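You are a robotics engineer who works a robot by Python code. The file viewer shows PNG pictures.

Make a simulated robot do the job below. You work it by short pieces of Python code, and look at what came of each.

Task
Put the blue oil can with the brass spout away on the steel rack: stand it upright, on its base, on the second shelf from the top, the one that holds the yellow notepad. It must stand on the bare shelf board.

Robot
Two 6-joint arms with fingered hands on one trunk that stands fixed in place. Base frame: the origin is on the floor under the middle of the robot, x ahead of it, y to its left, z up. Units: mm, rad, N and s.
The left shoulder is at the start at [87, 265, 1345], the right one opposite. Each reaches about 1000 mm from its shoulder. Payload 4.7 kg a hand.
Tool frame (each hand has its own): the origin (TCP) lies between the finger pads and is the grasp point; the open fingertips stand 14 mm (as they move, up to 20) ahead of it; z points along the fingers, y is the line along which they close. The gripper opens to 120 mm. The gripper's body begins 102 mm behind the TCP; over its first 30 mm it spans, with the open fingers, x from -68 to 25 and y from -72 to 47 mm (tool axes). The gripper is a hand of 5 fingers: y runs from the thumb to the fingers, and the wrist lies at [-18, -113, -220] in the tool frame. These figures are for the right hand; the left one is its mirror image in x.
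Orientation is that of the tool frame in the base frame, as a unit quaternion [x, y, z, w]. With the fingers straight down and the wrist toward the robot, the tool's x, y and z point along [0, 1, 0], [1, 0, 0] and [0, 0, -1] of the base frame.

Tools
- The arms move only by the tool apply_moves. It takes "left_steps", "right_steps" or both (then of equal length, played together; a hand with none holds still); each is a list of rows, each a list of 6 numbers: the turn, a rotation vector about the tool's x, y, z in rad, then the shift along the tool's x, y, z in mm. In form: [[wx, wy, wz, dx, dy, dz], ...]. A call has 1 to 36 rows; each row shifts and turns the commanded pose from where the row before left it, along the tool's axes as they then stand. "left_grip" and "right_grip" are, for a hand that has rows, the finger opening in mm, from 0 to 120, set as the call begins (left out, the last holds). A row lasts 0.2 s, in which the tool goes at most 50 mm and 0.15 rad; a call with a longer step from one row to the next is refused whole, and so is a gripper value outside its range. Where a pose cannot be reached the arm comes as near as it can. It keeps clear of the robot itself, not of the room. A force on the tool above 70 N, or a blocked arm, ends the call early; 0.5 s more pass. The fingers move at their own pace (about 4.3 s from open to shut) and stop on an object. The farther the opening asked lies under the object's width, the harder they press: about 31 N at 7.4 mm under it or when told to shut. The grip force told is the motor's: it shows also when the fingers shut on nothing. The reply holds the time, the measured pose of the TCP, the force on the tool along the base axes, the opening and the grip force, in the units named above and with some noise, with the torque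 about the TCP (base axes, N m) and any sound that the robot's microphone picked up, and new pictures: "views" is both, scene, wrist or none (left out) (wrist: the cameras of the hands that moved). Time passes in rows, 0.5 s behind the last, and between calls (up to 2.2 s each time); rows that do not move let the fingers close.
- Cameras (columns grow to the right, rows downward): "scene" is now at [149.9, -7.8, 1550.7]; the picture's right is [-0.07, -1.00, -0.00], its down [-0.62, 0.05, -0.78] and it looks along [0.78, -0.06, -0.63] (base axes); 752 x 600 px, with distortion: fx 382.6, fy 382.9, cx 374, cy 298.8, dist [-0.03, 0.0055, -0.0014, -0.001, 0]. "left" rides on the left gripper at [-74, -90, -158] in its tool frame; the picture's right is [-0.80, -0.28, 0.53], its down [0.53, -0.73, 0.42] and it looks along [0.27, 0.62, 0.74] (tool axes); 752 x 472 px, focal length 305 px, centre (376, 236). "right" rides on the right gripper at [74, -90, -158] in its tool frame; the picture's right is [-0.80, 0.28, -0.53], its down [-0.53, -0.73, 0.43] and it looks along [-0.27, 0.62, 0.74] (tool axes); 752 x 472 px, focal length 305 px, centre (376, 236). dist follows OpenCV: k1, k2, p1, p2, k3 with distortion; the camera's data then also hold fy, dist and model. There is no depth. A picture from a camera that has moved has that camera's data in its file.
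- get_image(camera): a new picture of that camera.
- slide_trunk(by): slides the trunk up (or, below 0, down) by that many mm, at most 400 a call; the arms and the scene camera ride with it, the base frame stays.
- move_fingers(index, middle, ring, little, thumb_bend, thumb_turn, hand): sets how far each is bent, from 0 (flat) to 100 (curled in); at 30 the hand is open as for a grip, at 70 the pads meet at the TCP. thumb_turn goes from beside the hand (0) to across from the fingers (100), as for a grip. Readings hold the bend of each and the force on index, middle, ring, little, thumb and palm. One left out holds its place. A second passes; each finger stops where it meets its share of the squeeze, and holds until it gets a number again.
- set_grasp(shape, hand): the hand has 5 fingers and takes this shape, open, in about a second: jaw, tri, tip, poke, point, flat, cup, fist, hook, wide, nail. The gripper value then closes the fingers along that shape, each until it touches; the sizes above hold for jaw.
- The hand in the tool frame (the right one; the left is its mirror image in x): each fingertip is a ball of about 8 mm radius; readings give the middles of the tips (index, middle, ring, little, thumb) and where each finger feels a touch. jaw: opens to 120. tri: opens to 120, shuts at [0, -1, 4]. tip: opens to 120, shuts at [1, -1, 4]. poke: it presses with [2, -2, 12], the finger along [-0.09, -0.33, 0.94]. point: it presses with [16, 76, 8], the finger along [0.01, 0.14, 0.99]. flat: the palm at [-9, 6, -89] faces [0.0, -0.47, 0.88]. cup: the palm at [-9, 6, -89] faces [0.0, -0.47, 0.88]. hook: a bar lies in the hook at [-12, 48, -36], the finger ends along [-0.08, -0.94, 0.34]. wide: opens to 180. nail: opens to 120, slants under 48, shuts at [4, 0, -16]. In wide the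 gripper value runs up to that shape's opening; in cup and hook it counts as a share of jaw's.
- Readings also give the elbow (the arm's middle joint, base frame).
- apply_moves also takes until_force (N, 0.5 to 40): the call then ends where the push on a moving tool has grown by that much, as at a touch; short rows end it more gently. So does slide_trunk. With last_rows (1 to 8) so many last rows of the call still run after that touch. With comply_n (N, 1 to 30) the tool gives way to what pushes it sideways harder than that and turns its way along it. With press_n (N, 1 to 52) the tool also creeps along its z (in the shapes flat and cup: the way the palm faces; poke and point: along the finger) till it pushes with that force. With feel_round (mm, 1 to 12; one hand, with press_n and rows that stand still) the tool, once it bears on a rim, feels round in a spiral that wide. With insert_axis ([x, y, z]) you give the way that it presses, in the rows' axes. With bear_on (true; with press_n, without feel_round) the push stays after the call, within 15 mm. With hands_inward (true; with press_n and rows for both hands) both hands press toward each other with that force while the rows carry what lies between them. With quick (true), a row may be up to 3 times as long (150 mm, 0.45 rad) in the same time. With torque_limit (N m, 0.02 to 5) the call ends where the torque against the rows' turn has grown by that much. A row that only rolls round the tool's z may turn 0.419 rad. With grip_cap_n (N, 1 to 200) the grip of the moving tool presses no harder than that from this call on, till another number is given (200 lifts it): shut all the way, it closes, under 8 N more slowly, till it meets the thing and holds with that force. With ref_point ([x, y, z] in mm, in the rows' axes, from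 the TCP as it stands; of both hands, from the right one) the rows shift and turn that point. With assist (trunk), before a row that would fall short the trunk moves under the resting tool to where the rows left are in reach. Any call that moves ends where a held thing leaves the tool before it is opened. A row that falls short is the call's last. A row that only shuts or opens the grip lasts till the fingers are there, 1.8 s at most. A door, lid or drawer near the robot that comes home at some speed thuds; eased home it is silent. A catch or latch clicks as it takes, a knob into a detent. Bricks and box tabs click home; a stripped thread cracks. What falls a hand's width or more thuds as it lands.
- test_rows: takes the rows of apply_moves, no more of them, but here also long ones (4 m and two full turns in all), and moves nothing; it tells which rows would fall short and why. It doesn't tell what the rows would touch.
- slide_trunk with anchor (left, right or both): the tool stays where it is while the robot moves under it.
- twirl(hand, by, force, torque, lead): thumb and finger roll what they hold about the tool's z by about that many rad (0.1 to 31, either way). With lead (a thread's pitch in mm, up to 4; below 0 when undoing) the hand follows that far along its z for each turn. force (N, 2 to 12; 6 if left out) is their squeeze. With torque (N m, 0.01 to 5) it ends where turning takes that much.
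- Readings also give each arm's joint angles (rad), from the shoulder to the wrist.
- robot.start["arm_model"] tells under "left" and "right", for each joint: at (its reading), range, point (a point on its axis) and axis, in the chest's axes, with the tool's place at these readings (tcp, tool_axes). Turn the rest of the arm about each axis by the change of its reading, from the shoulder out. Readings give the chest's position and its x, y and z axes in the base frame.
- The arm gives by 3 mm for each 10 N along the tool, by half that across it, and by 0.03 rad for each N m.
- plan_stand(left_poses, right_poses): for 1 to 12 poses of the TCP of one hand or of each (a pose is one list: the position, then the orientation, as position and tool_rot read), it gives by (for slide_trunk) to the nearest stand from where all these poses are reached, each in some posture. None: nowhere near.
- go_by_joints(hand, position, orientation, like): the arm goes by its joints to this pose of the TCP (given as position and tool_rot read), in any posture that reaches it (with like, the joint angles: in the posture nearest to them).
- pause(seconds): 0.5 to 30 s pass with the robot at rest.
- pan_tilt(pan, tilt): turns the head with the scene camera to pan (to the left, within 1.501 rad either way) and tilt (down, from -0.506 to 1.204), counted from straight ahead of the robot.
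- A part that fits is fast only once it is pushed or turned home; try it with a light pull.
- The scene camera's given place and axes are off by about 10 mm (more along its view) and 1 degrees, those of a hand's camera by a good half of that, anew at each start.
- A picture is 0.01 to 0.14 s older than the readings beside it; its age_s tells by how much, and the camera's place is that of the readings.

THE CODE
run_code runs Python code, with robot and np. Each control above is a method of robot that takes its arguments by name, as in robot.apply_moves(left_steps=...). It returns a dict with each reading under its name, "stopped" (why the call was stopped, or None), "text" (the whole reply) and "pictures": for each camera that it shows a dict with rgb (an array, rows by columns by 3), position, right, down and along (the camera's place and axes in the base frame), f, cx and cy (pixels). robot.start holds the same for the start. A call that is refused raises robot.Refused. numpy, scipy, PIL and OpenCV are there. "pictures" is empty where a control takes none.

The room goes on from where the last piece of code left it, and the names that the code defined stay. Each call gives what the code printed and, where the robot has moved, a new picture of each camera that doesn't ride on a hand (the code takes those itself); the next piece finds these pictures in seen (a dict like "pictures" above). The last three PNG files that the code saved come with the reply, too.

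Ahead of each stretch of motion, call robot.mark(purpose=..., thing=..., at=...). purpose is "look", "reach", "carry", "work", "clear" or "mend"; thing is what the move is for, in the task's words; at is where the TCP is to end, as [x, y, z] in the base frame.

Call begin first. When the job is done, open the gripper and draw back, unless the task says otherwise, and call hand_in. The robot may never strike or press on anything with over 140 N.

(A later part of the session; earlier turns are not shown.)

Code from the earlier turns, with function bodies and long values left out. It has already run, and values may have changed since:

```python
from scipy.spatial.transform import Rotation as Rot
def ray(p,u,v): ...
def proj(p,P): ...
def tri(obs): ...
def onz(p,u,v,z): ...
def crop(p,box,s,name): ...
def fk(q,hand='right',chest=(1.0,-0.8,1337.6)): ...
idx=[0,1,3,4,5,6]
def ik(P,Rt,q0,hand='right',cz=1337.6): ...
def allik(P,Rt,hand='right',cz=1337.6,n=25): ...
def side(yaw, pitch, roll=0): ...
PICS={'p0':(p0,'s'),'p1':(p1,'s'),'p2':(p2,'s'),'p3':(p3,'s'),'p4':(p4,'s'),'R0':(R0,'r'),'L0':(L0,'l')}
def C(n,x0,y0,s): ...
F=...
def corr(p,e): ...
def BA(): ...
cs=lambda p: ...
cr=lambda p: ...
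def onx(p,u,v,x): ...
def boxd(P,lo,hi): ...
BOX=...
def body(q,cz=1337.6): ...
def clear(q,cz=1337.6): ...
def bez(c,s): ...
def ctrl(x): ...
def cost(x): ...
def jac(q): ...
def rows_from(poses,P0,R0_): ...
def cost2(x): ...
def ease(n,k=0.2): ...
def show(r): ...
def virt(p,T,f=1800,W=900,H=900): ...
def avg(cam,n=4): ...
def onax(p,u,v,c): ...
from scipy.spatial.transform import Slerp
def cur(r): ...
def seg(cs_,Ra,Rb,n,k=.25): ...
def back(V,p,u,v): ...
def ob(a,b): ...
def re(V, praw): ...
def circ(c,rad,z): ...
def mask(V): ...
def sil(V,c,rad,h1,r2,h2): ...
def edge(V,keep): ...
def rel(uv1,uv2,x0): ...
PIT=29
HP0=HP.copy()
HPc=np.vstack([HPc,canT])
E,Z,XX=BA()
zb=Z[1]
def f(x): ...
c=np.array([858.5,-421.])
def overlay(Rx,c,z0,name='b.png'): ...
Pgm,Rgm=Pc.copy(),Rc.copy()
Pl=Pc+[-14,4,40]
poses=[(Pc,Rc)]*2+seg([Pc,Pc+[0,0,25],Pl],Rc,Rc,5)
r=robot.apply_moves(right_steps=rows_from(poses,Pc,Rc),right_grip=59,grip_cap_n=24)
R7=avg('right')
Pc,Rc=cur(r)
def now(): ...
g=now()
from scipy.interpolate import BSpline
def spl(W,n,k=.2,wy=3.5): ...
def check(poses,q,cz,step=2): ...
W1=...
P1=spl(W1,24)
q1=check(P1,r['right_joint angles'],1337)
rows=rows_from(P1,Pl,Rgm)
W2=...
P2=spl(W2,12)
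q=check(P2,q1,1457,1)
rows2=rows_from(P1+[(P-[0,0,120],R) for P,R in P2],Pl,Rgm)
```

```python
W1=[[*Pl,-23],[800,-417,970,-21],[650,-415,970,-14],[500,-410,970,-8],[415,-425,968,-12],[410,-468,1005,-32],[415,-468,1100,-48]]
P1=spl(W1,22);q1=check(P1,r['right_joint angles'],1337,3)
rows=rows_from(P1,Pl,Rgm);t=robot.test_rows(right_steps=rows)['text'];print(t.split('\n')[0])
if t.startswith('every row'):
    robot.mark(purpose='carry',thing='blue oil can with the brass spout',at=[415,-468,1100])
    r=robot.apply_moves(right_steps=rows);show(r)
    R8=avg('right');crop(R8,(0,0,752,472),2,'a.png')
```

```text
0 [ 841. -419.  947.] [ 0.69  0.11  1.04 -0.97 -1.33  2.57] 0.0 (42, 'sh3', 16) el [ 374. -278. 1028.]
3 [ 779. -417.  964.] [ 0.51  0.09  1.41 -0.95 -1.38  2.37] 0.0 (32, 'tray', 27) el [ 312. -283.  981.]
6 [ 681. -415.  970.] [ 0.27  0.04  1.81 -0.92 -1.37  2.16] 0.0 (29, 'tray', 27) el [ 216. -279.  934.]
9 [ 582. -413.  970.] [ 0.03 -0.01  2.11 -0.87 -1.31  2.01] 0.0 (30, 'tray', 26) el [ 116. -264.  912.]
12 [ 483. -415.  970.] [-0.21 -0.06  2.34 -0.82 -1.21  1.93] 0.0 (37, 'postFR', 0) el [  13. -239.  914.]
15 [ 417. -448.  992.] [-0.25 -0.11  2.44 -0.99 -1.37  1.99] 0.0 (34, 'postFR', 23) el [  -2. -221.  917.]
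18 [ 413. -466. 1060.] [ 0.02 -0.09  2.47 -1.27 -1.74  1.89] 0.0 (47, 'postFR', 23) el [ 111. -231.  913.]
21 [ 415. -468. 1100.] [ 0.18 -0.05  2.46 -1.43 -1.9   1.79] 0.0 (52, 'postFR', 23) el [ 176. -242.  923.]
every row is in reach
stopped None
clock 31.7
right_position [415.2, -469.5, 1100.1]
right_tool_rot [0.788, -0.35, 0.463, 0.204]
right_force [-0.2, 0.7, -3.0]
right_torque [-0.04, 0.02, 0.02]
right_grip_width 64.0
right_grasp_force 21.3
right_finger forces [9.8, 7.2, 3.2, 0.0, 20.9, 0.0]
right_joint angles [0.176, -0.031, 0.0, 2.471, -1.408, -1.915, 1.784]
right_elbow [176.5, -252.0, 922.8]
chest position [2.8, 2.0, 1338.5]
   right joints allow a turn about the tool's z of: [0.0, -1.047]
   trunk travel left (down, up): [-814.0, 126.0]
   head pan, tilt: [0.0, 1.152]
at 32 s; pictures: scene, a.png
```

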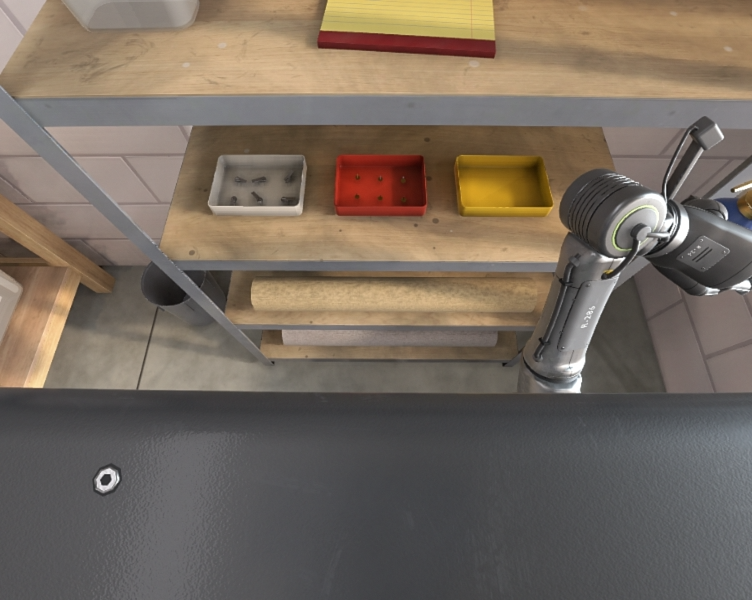

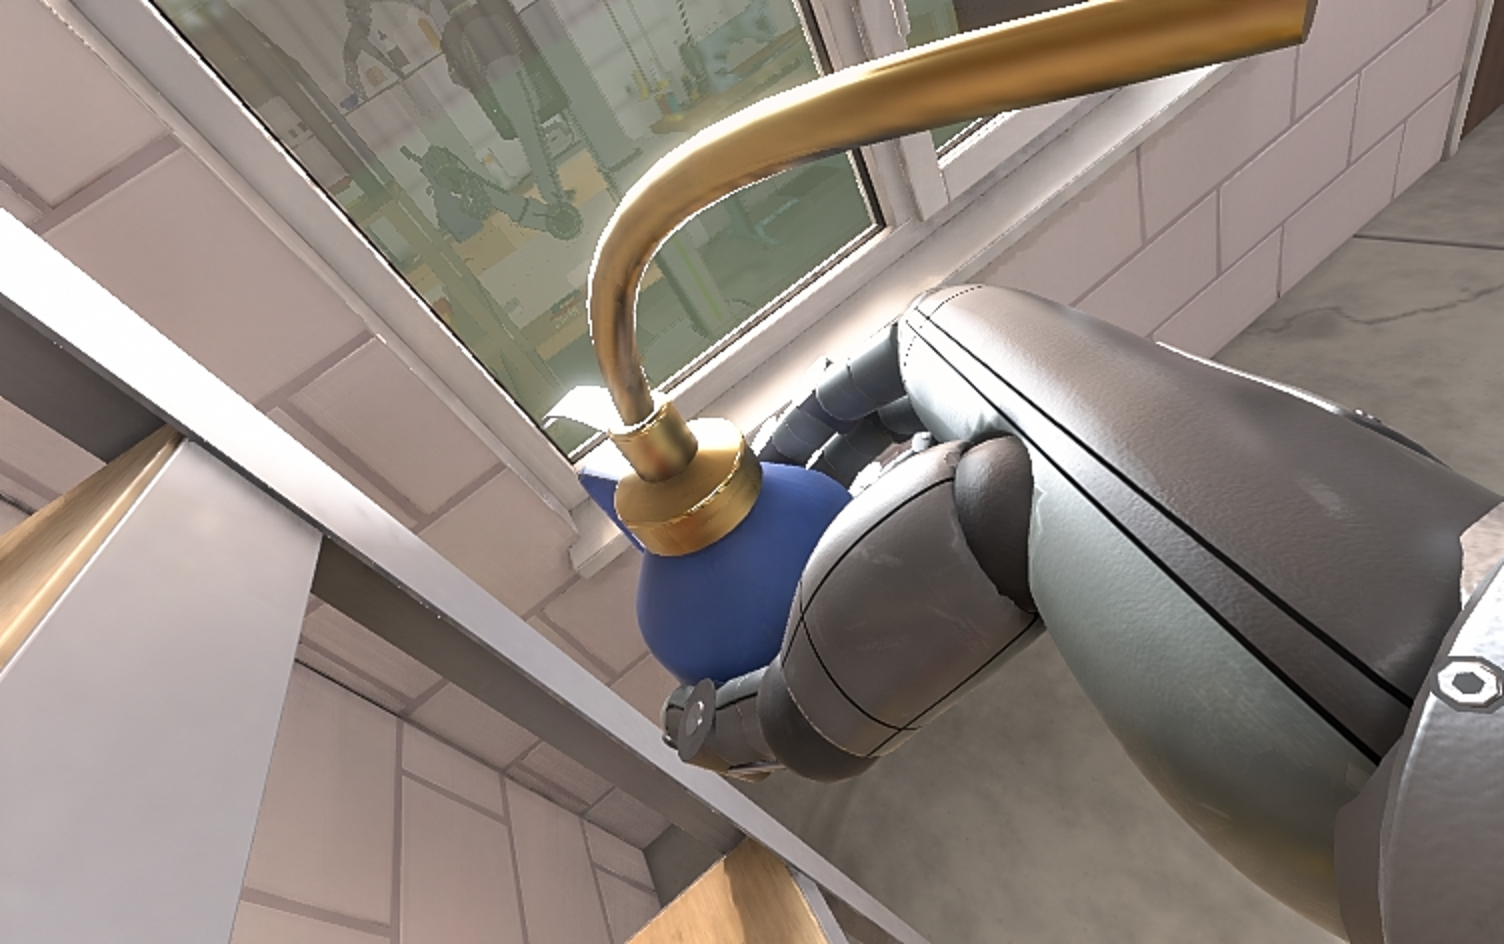

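```python
b8=C('R8',0,0,2);PICS['R8']=(R8,'r')
print(proj(cr(R8),[XX['FR2'],XX['beam2R'],XX['FR3']])*2)
F['beam2R'][1].append(b8(322,535));F['FR2'][1].append(b8(183,437))
E,Z,XX=BA();print(XX['FR2'],XX['beam2R'])
robot.mark(purpose='carry',thing='blue oil can with the brass spout',at=[415,-468,1220])
r=robot.slide_trunk(by=120);show(r)
r=robot.pan_tilt(pan=-0.55,tilt=0.6);print(r['right_position'],r['right_tool_rot'])
```

```text
[[156.957 426.406]
 [310.538 533.004]
 [788.527 868.344]]
rms 0.6181983687307713 max 4.634684377644476 z [1221.11   849.367]
[ 501.292 -514.246 1218.792] [ 500.292 -512.524 1179.08 ]
stopped None
clock 33.9
right_position [416.1, -470.3, 1219.7]
right_tool_rot [0.789, -0.35, 0.462, 0.205]
right_force [0.4, -0.4, -3.5]
right_torque [0.01, -0.04, -0.01]
right_grip_width 64.0
right_grasp_force 21.1
right_finger forces [9.9, 7.1, 3.3, 0.0, 20.8, 0.0]
right_joint angles [0.176, -0.031, 0.0, 2.47, -1.408, -1.913, 1.787]
right_elbow [178.4, -249.8, 1043.0]
chest position [3.4, 2.0, 1457.6]
   trunk travel left (down, up): [-934.0, 6.0]
   head pan, tilt: [0.0, 1.152]
[416.0, -468.9, 1220.3] [0.789, -0.35, 0.461, 0.204]
at 35 s; pictures: scene
```

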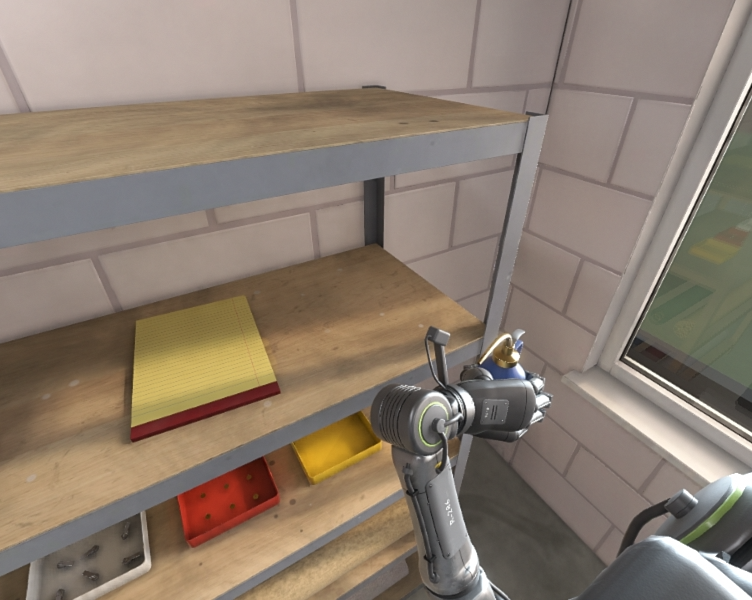

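```python
Pc,Rc=cur(r);PIT=29.6
W2=[[*Pc,-48],[416,-452,1298,-53],[465,-415,1305,-43],[540,-398,1306,-27],[645,-375,1306,-18],[645,-372,1285,-18]]
P2=spl(W2,14);q=check(P2,r['right_joint angles'],1457.6,1)
rows=rows_from(P2,Pc,Rc);t=robot.test_rows(right_steps=rows)['text'];print(t.split('\n')[0])
if t.startswith('every row'):
    robot.mark(purpose='carry',thing='blue oil can with the brass spout',at=[645,-372,1275])
    r=robot.apply_moves(right_steps=rows);show(r)
    R9=avg('right');crop(R9,(0,0,752,472),2,'a.png')
```

```text
0 [ 416. -467. 1230.] [ 0.22 -0.04  2.46 -1.45 -1.93  1.75] 0.0 (32, 'sh2', 4) el [ 192. -245. 1047.]
1 [ 417. -462. 1247.] [ 0.27 -0.04  2.47 -1.5  -1.95  1.69] 0.0 (37, 'sh2', 4) el [ 214. -241. 1054.]
2 [ 422. -454. 1272.] [ 0.35 -0.05  2.48 -1.57 -1.97  1.6 ] 0.0 (43, 'sh2', 26) el [ 245. -233. 1067.]
3 [ 434. -441. 1294.] [ 0.42 -0.08  2.47 -1.61 -1.95  1.53] 0.0 (35, 'postFR', 22) el [ 271. -218. 1081.]
4 [ 454. -427. 1302.] [ 0.46 -0.11  2.46 -1.59 -1.92  1.51] 0.0 (25, 'postFR', 22) el [ 281. -203. 1088.]
5 [ 476. -416. 1304.] [ 0.47 -0.13  2.45 -1.53 -1.89  1.51] 0.0 (29, 'sh2', 32) el [ 283. -195. 1091.]
6 [ 499. -408. 1305.] [ 0.48 -0.12  2.43 -1.45 -1.88  1.51] 0.0 (28, 'sh2', 16) el [ 287. -197. 1092.]
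7 [ 523. -402. 1306.] [ 0.49 -0.1   2.4  -1.37 -1.87  1.52] 0.0 (28, 'sh2', 16) el [ 292. -204. 1094.]
8 [ 549. -396. 1306.] [ 0.5  -0.08  2.37 -1.28 -1.87  1.54] 0.0 (29, 'sh2', 16) el [ 300. -214. 1097.]
9 [ 575. -390. 1306.] [ 0.52 -0.05  2.32 -1.21 -1.87  1.57] 0.0 (29, 'sh2', 16) el [ 308. -224. 1101.]
10 [ 602. -384. 1305.] [ 0.54 -0.03  2.27 -1.14 -1.86  1.61] 0.0 (27, 'sh2', 16) el [ 315. -232. 1105.]
11 [ 626. -378. 1301.] [ 0.55 -0.01  2.21 -1.08 -1.84  1.65] 0.0 (24, 'sh2', 16) el [ 321. -238. 1108.]
12 [ 641. -374. 1294.] [ 0.55 -0.01  2.17 -1.05 -1.81  1.68] 0.0 (16, 'sh2', 16) el [ 320. -239. 1107.]
13 [ 645. -372. 1285.] [ 0.53 -0.02  2.16 -1.04 -1.78  1.7 ] 0.0 (8, 'sh2', 16) el [ 314. -237. 1104.]
every row is in reach
stopped None
clock 39.3
right_position [643.6, -372.6, 1285.0]
right_tool_rot [0.854, -0.135, 0.496, 0.08]
right_force [0.2, -0.6, -3.6]
right_torque [0.03, -0.03, -0.01]
right_grip_width 64.0
right_grasp_force 21.4
right_finger forces [10.4, 7.8, 2.6, 0.1, 20.9, 0.0]
right_joint angles [0.525, -0.016, 0.0, 2.182, -1.04, -1.789, 1.688]
right_elbow [315.0, -240.1, 1101.5]
chest position [4.8, 1.5, 1457.8]
   right joints allow a turn about the tool's z of: [0.175, -4.189]
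   trunk travel left (down, up): [-934.0, 6.0]
   head pan, tilt: [-0.55, 0.599]
at 39 s; pictures: scene, a.png
```

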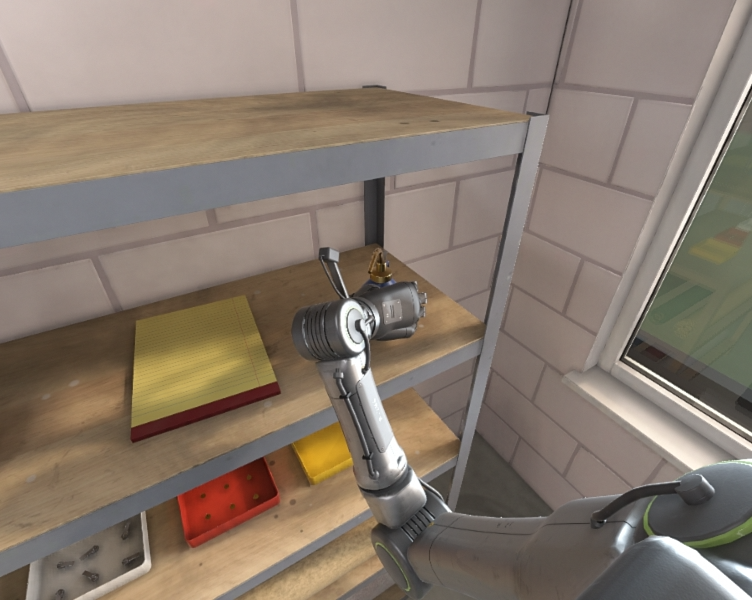

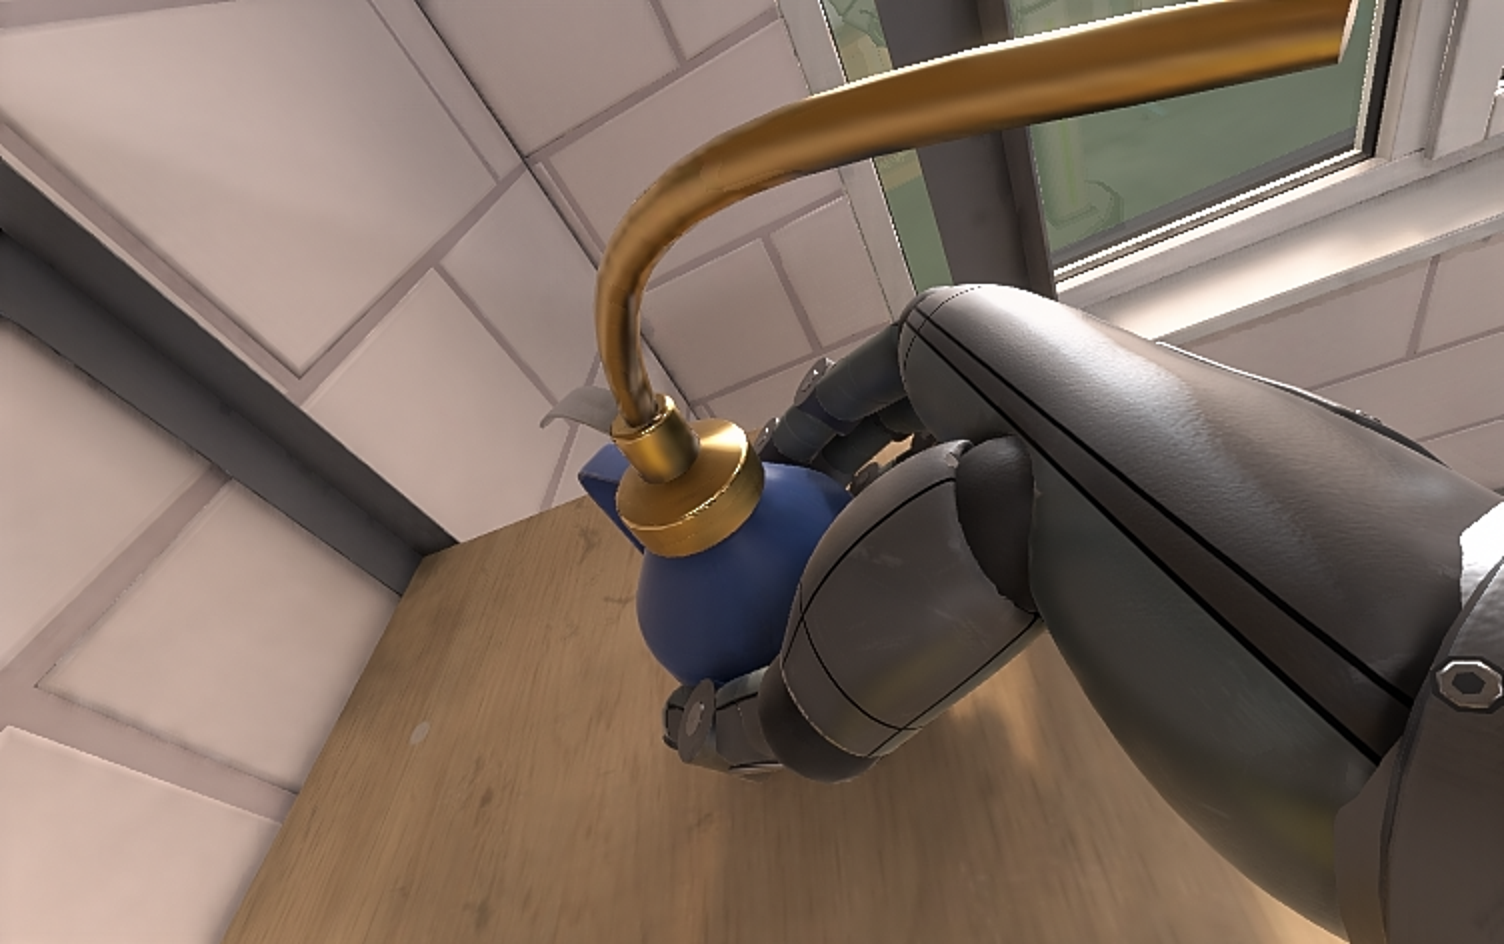

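```python
Pc,Rc=P2[-1];Rd=side(-18,30.6)
sl=Slerp([0,1],Rot.from_matrix([Rc,Rd]))
poses=[(Pc-[0,0,2.0*(i+1)],sl(min(1,(i+1)/3)).as_matrix()) for i in range(11)]
r=robot.apply_moves(right_steps=rows_from(poses,Pc,Rc),until_force=4);show(r)
R10=avg('right');crop(R10,(0,0,752,472),2,'a.png')
```

```text
stopped stopped in row 8 (right hand): the force on the tool changed by as much as was asked; the commanded pose now lies on the row's line, as far along as the tool got
clock 41.3
right_position [644.8, -374.0, 1276.0]
right_tool_rot [0.857, -0.135, 0.49, 0.08]
right_force [0.9, 0.0, -1.8]
right_torque [-0.08, 0.02, -0.03]
right_grip_width 64.0
right_grasp_force 21.3
right_finger forces [10.4, 7.3, 2.5, 0.0, 20.5, 0.1]
right_joint angles [0.517, -0.016, 0.0, 2.169, -1.033, -1.789, 1.693]
right_elbow [308.7, -241.0, 1100.7]
chest position [4.6, 1.5, 1457.8]
   right joints allow a turn about the tool's z of: [0.175, -4.189]
   trunk travel left (down, up): [-935.0, 5.0]
   head pan, tilt: [-0.55, 0.599]
   stopped in row 8 (right hand): the force on the tool changed by as much as was asked; the commanded pose now lies on the row's line, as far along as the tool got
at 41 s; pictures: scene, a.png
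```

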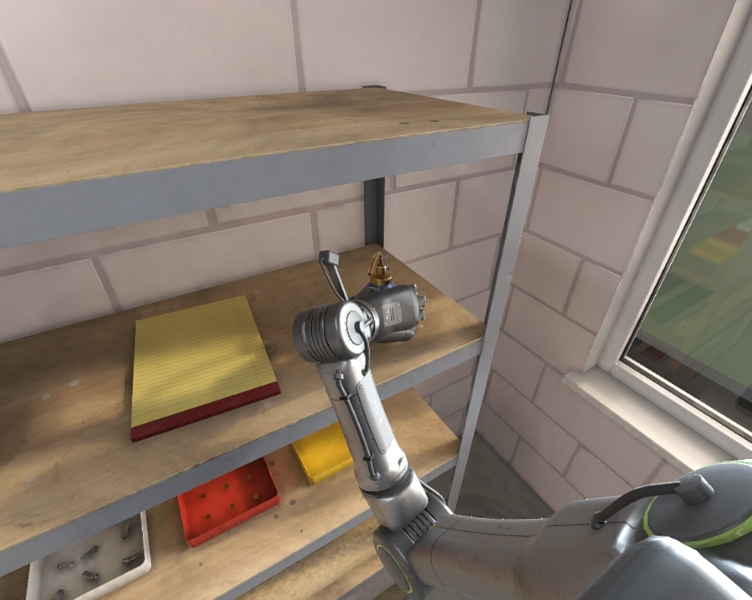

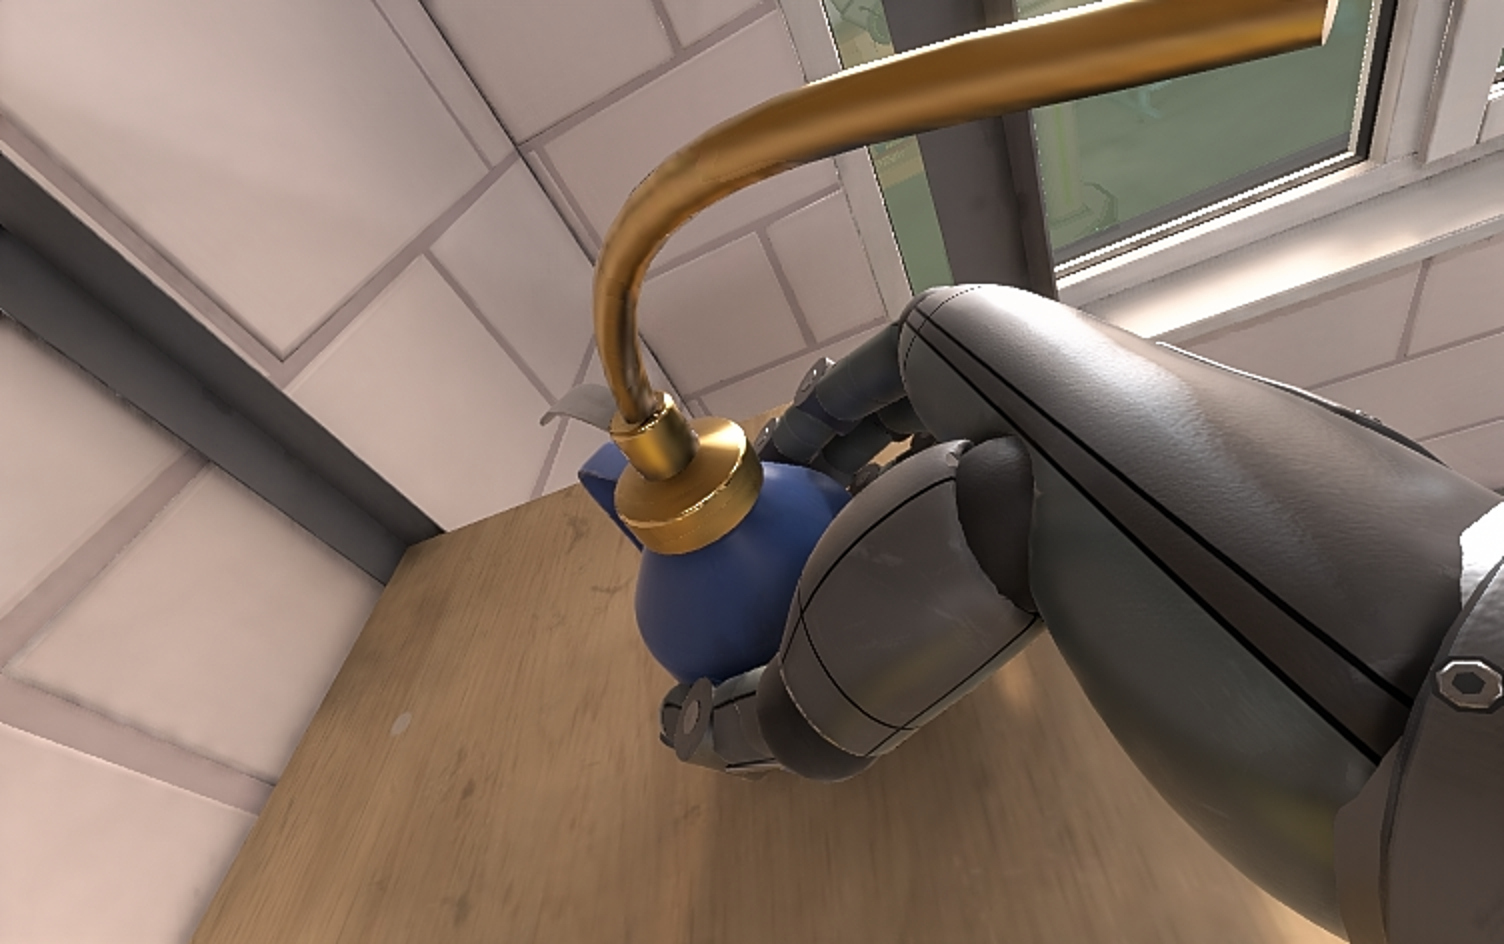

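```python
robot.mark(purpose='clear',thing='blue oil can with the brass spout',at=[440,-425,1300])
r=robot.apply_moves(right_steps=[[0]*6],right_grip=110);show(r)
R11=avg('right');crop(R11,(0,0,752,472),2,'a.png')
Pc,Rc=cur(r);PIT=30.4
c2=(Pc+Rc@(Rgm.T@(np.r_[c,902]-Pgm)))[:2];z2=1221.5;overlay(R11,c2,z2)
HP=HP0
W3=[[*Pc,-18],[605,-361,1290,-18],[555,-349,1296,-19],[500,-385,1298,-30],[440,-430,1298,-47]]
P3=spl(W3,12);q=np.array(r['right_joint angles'])
sd2=np.array([np.cos(np.radians(141)),np.sin(np.radians(141))])
SP=np.array([[*(c2+sd2*a),z2+h] for a,h in [(15,155),(40,175),(70,184),(100,183),(123,178)]])
for P,R in P3:
    q,e=ik(P,R,q,cz=1457.8);S=body(q,1457.8)[0]
    ds=np.linalg.norm(S[:,None,:3]-SP[None],axis=2).min(1)-S[:,3]-4
    db=np.linalg.norm(S[:11,:2]-c2,axis=1)-S[:11,3]-39
    print(P.round(),q[idx].round(2),round(e),clear(q,1457.8),'spout',ds.min().round(),ds.argmin(),'body',db.min().round())
rows=rows_from(P3,Pc,Rc);print(robot.test_rows(right_steps=rows)['text'].split('\n')[0])
```

```text
stopped None
clock 43.0
right_position [644.7, -374.0, 1275.8]
right_tool_rot [0.858, -0.134, 0.491, 0.077]
right_force [0.1, -1.2, -0.2]
right_torque [0.01, -0.04, -0.02]
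right_grip_width 112.6
right_grasp_force 0.2
right_finger forces [0.1, 0.1, 0.0, 0.0, 0.0, 0.0]
right_joint angles [0.517, -0.014, 0.0, 2.169, -1.03, -1.791, 1.696]
right_elbow [308.6, -238.7, 1101.6]
chest position [4.4, 1.7, 1457.8]
   right joints allow a turn about the tool's z of: [0.175, -4.189]
   trunk travel left (down, up): [-935.0, 5.0]
   head pan, tilt: [-0.55, 0.599]
[ 636. -371. 1279.] [ 0.52 -0.03  2.18 -1.05 -1.79  1.68] 0 (12, 'sh2', 3) spout 18.0 13 body 17.0
[ 620. -366. 1284.] [ 0.51 -0.07  2.23 -1.09 -1.79  1.64] 0 (17, 'sh2', 3) spout 20.0 14 body 19.0
[ 596. -361. 1290.] [ 0.49 -0.12  2.3  -1.14 -1.78  1.57] 0 (23, 'sh2', 3) spout 27.0 10 body 28.0
[ 571. -359. 1293.] [ 0.47 -0.17  2.36 -1.21 -1.76  1.52] 0 (27, 'sh2', 3) spout 35.0 10 body 38.0
[ 548. -363. 1295.] [ 0.46 -0.21  2.4  -1.27 -1.75  1.48] 0 (32, 'sh2', 3) spout 47.0 10 body 47.0
[ 527. -371. 1297.] [ 0.45 -0.22  2.43 -1.34 -1.76  1.47] 0 (37, 'sh2', 2) spout 59.0 14 body 52.0
[ 508. -382. 1297.] [ 0.44 -0.22  2.45 -1.4  -1.78  1.47] 0 (49, 'sh2', 2) spout 63.0 14 body 58.0
[ 490. -393. 1298.] [ 0.44 -0.21  2.47 -1.46 -1.8   1.48] 0 (56, 'postFR', 0) spout 67.0 14 body 65.0
[ 474. -405. 1298.] [ 0.44 -0.19  2.47 -1.51 -1.84  1.49] 0 (63, 'sh2', 4) spout 71.0 14 body 73.0
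[ 457. -417. 1298.] [ 0.44 -0.16  2.48 -1.57 -1.88  1.49] 0 (63, 'sh2', 4) spout 75.0 14 body 84.0
[ 446. -426. 1298.] [ 0.44 -0.13  2.48 -1.6  -1.92  1.5 ] 0 (63, 'sh2', 4) spout 78.0 14 body 93.0
[ 440. -430. 1298.] [ 0.45 -0.11  2.48 -1.62 -1.93  1.5 ] 0 (63, 'sh2', 4) spout 80.0 14 body 98.0
right hand would fall short: row 5, 6 (row 5: the arm would meet the robot's body; short by 25.0 mm and 0.035 rad; another posture of the arm reaches the last pose; with assist the robot looks for a place from which the rows are in reach)
at 43 s; pictures: scene, a.png, b.png
```

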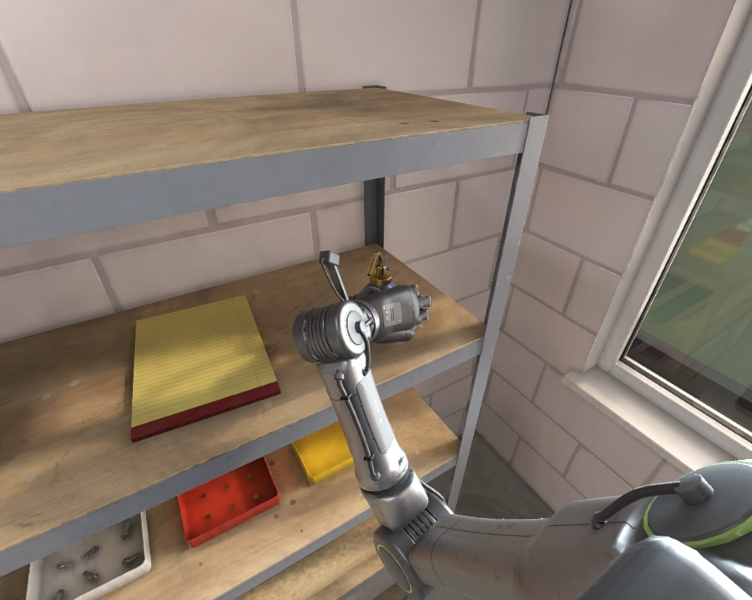

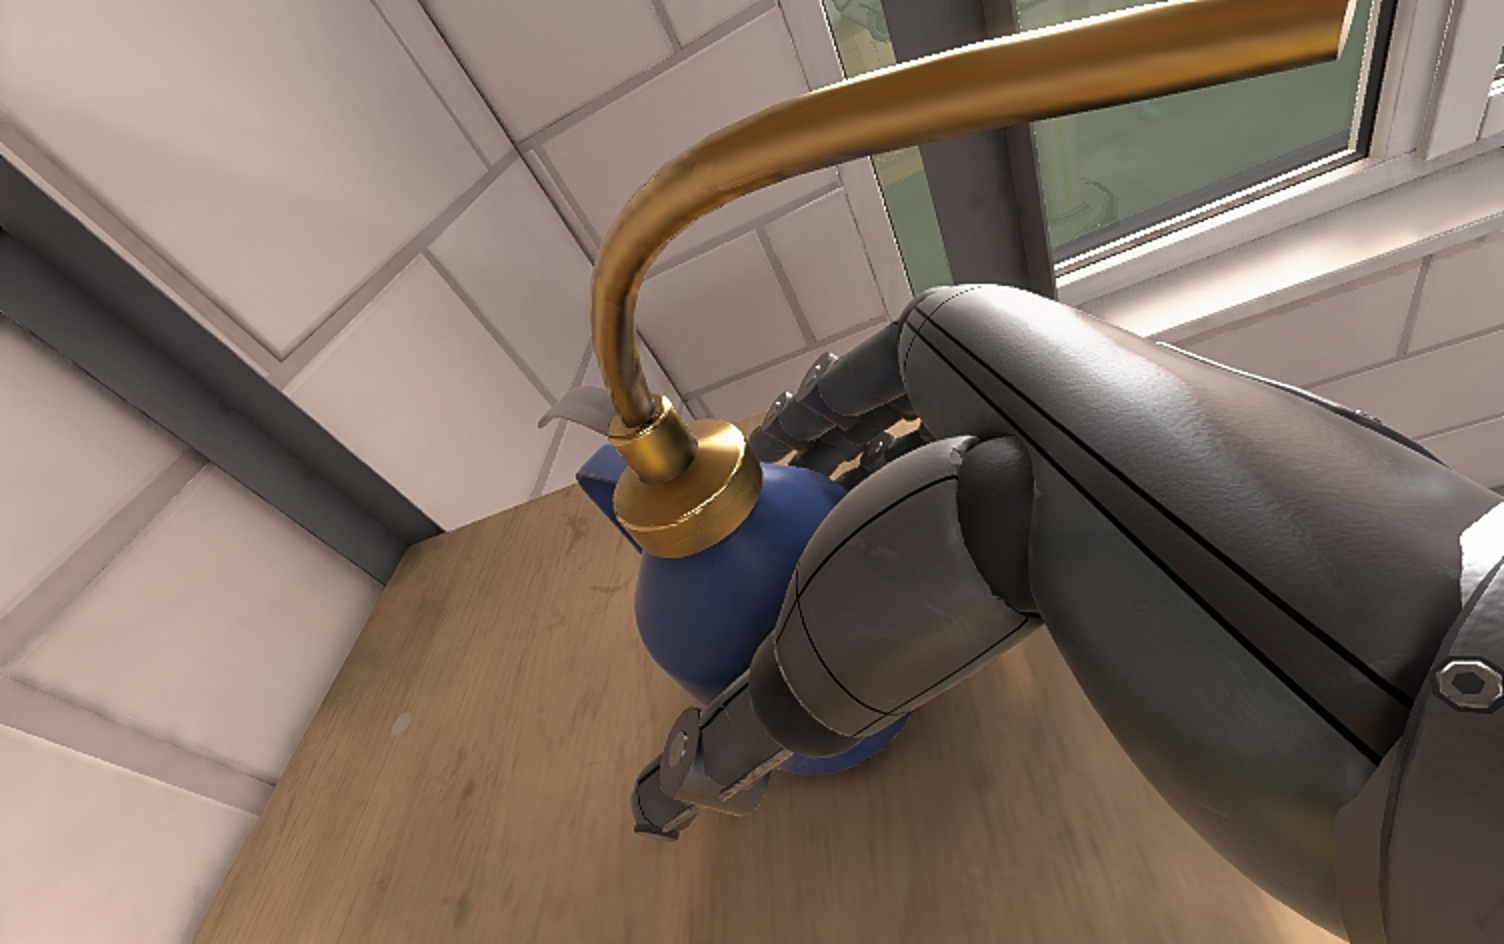

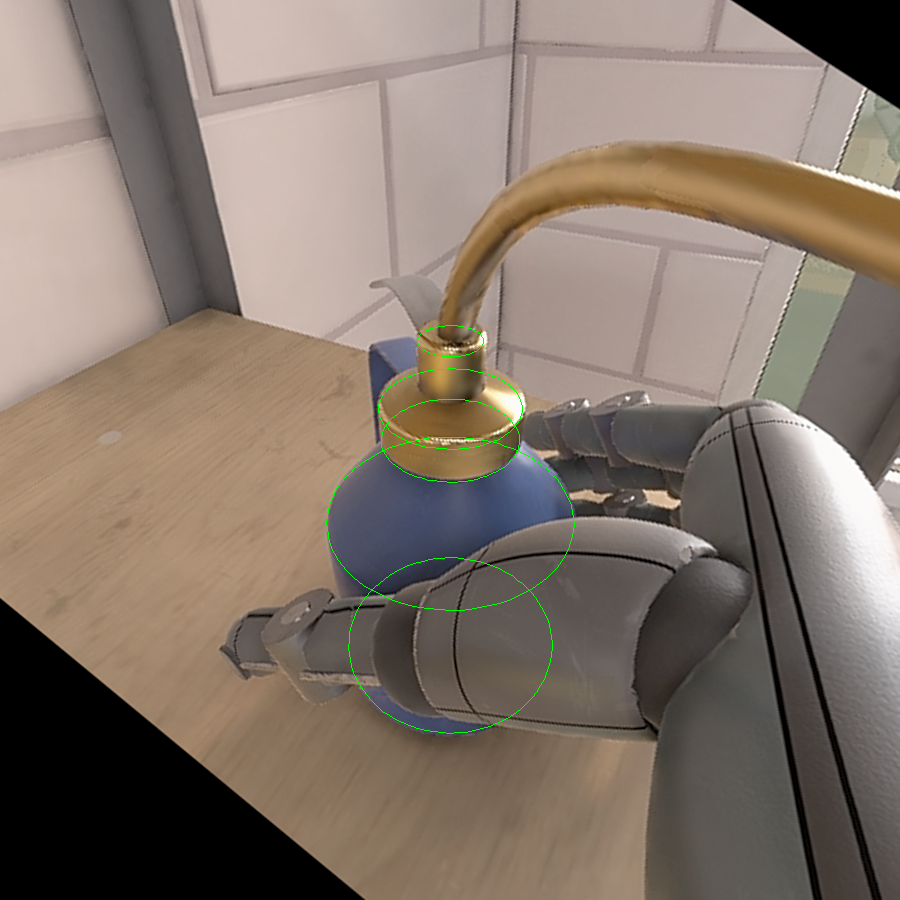

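```python
W3=[[*Pc,-18],[605,-364,1290,-18],[555,-368,1294,-19],[495,-408,1294,-31],[425,-445,1290,-50]]
P3=spl(W3,12);q=np.array(r['right_joint angles']);ok=True
for P,R in P3:
    q,e=ik(P,R,q,cz=1457.8);S=body(q,1457.8)[0]
    ds=np.linalg.norm(S[:,None,:3]-SP[None],axis=2).min(1)-S[:,3]-4
    db=np.linalg.norm(S[:11,:2]-c2,axis=1)-S[:11,3]-39
    ok&=min(ds.min(),db.min(),clear(q,1457.8)[0])>=10
    print(P.round(),q[idx].round(2),round(e),clear(q,1457.8),'spout',ds.min().round(),ds.argmin(),'body',db.min().round())
rows=rows_from(P3,Pc,Rc);t=robot.test_rows(right_steps=rows)['text'].split('\n')[0];print(t,ok)
if ok and t.startswith('every row'):
    robot.mark(purpose='clear',thing='blue oil can with the brass spout',at=[425,-445,1290])
    r=robot.apply_moves(right_steps=rows);show(r)
    R12=avg('right');crop(R12,(0,0,752,472),2,'a.png')
    S3=avg('scene');crop(S3,(280,200,560,420),4,'b.png')
    L3=avg('left');crop(L3,(0,0,752,472),1,'c.png')
```

```text
[ 636. -372. 1279.] [ 0.51 -0.03  2.18 -1.05 -1.79  1.68] 0 (12, 'sh2', 3) spout 18.0 13 body 17.0
[ 618. -369. 1284.] [ 0.5  -0.06  2.24 -1.08 -1.79  1.63] 0 (17, 'sh2', 3) spout 18.0 14 body 18.0
[ 591. -368. 1290.] [ 0.49 -0.1   2.31 -1.13 -1.8   1.57] 0 (23, 'sh2', 3) spout 25.0 14 body 23.0
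[ 566. -372. 1292.] [ 0.47 -0.12  2.38 -1.18 -1.8   1.52] 0 (26, 'sh2', 3) spout 34.0 14 body 29.0
[ 542. -381. 1293.] [ 0.45 -0.13  2.42 -1.23 -1.81  1.49] 0 (31, 'sh2', 2) spout 43.0 14 body 37.0
[ 521. -392. 1294.] [ 0.44 -0.14  2.45 -1.29 -1.83  1.48] 0 (37, 'sh2', 2) spout 51.0 14 body 45.0
[ 501. -403. 1293.] [ 0.43 -0.13  2.47 -1.36 -1.85  1.48] 0 (40, 'postFR', 0) spout 58.0 14 body 55.0
[ 482. -414. 1293.] [ 0.43 -0.13  2.48 -1.43 -1.87  1.49] 0 (49, 'postFR', 0) spout 65.0 14 body 67.0
[ 463. -424. 1292.] [ 0.42 -0.11  2.48 -1.49 -1.9   1.5 ] 0 (57, 'sh2', 4) spout 72.0 14 body 80.0
[ 445. -435. 1291.] [ 0.42 -0.09  2.49 -1.56 -1.94  1.51] 0 (56, 'sh2', 4) spout 78.0 14 body 95.0
[ 432. -441. 1290.] [ 0.42 -0.07  2.49 -1.6  -1.96  1.51] 0 (57, 'sh2', 4) spout 83.0 14 body 106.0
[ 425. -445. 1290.] [ 0.42 -0.06  2.49 -1.63 -1.98  1.51] 0 (58, 'sh2', 4) spout 86.0 14 body 113.0
every row is in reach True
stopped None
clock 46.0
right_position [423.5, -443.5, 1290.2]
right_tool_rot [0.786, -0.369, 0.449, 0.21]
right_force [0.8, -0.4, 0.5]
right_torque [0.01, 0.02, -0.06]
right_grip_width 111.7
right_grasp_force 0.1
right_finger forces [0.0, 0.0, 0.1, 0.0, 0.0, 0.0]
right_joint angles [0.419, -0.063, 0.0, 2.501, -1.635, -1.986, 1.497]
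right_elbow [271.1, -224.4, 1080.1]
chest position [2.6, 1.1, 1458.2]
   right joints allow a turn about the tool's z of: [0.0, -0.175]
   trunk travel left (down, up): [-935.0, 5.0]
   head pan, tilt: [-0.55, 0.599]
at 46 s; pictures: scene, a.png, b.png, c.png
```

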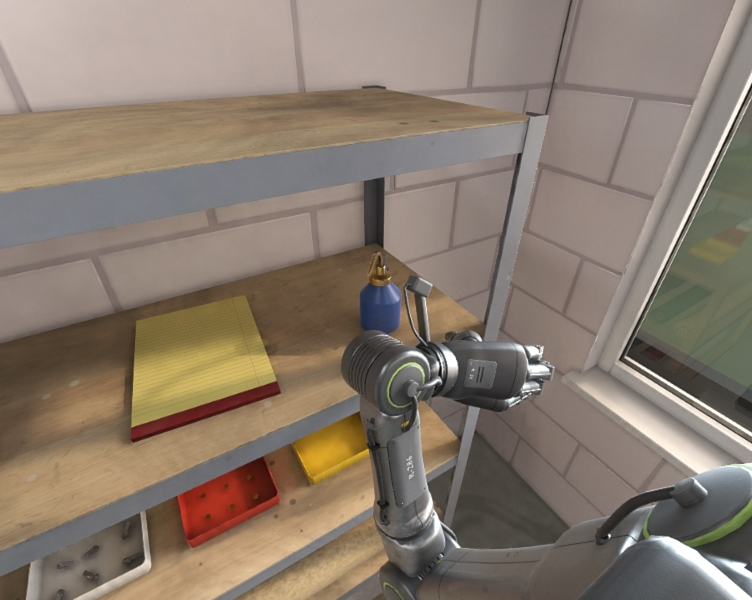

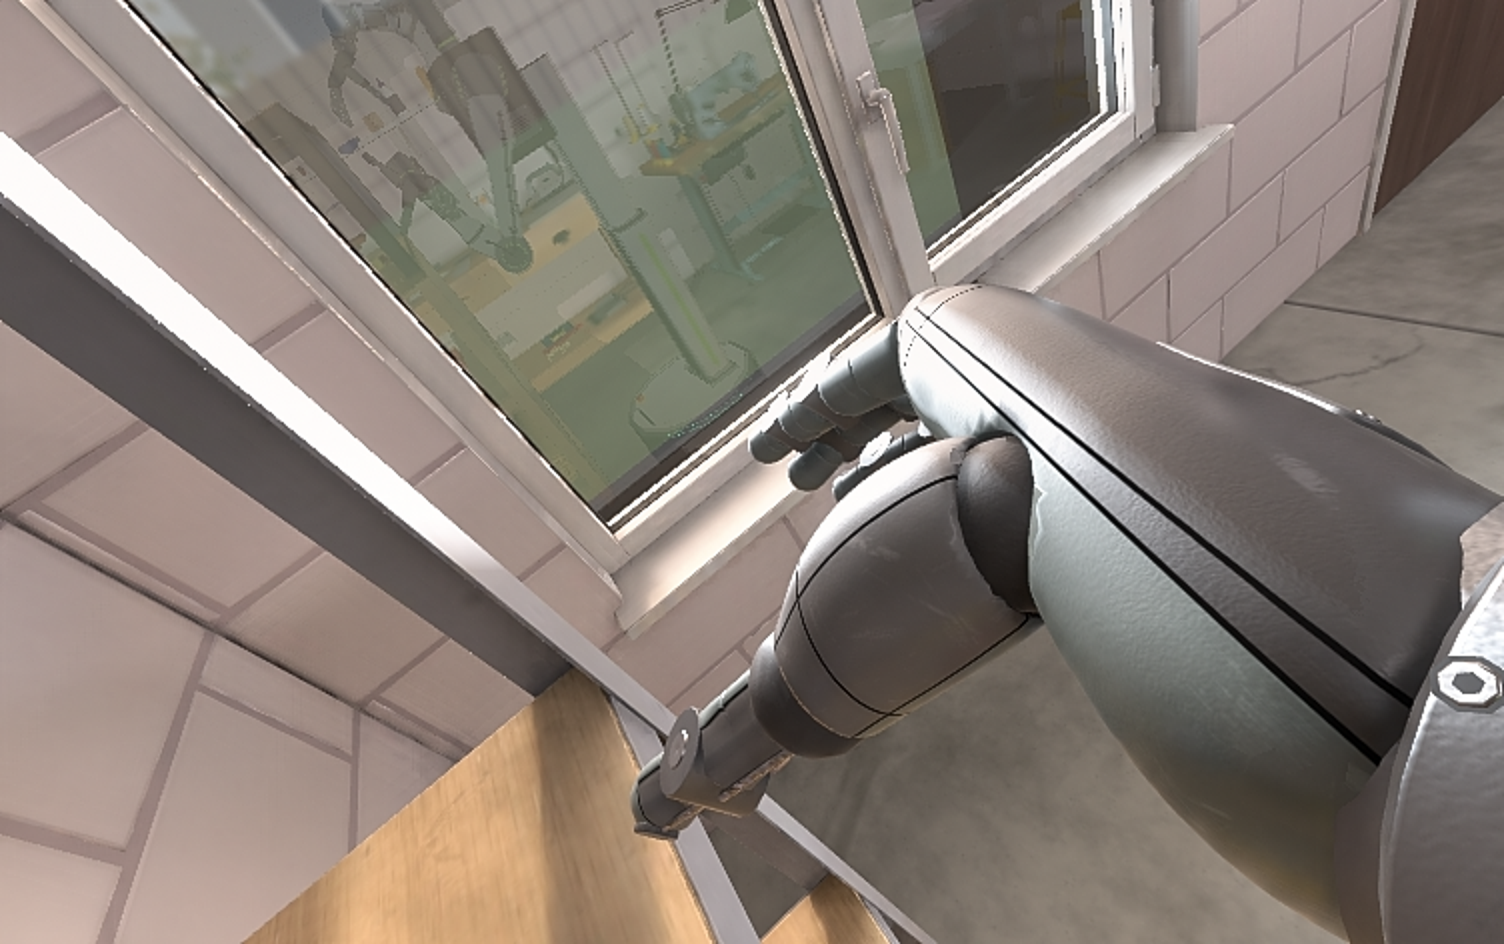

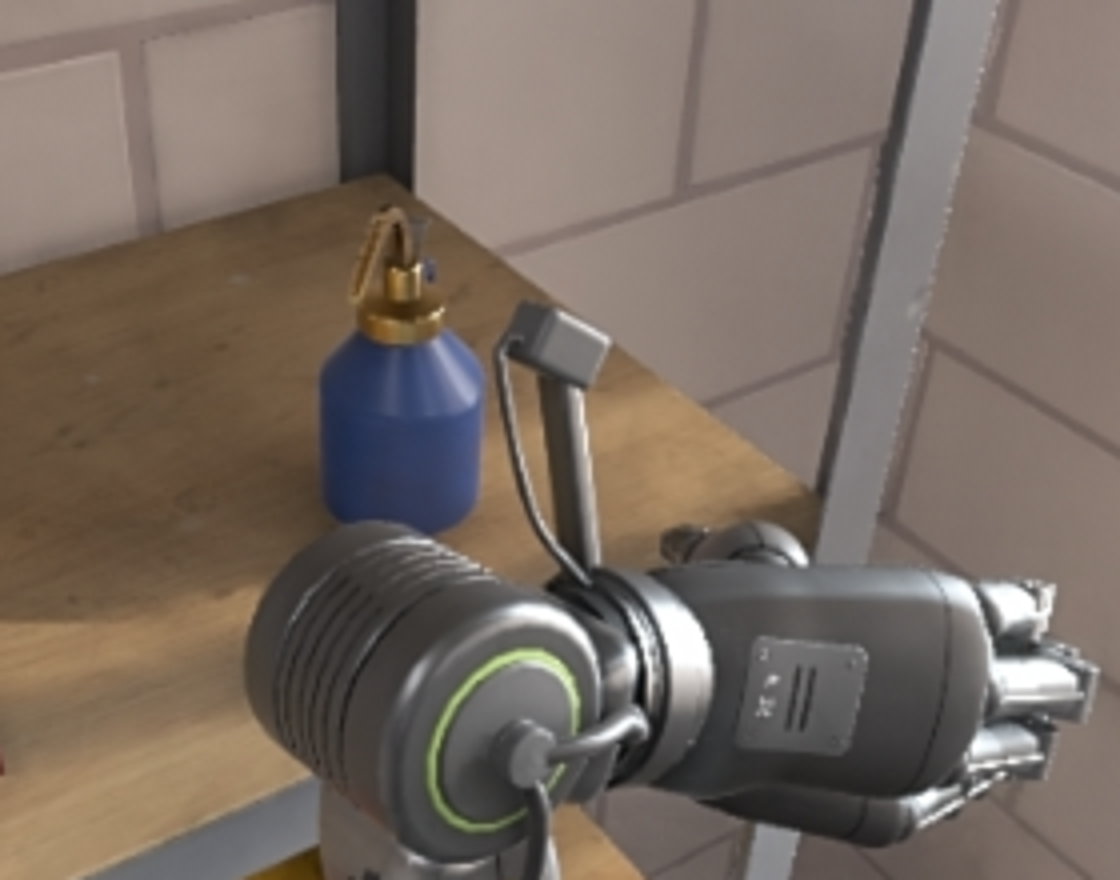

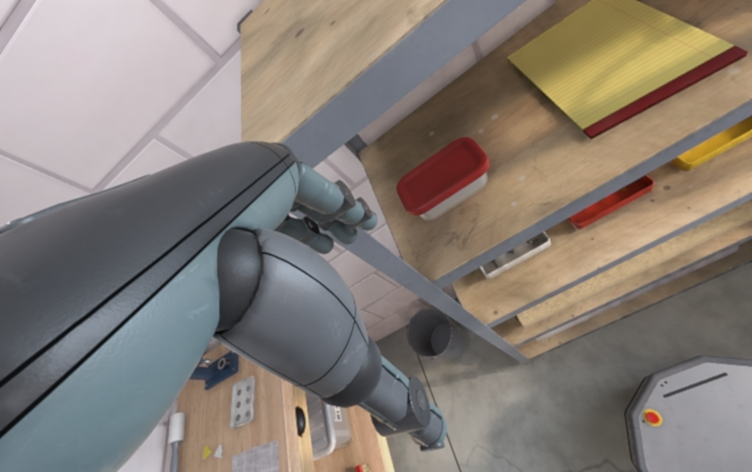

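Request:
hand_in()

```text
Handed in.
```

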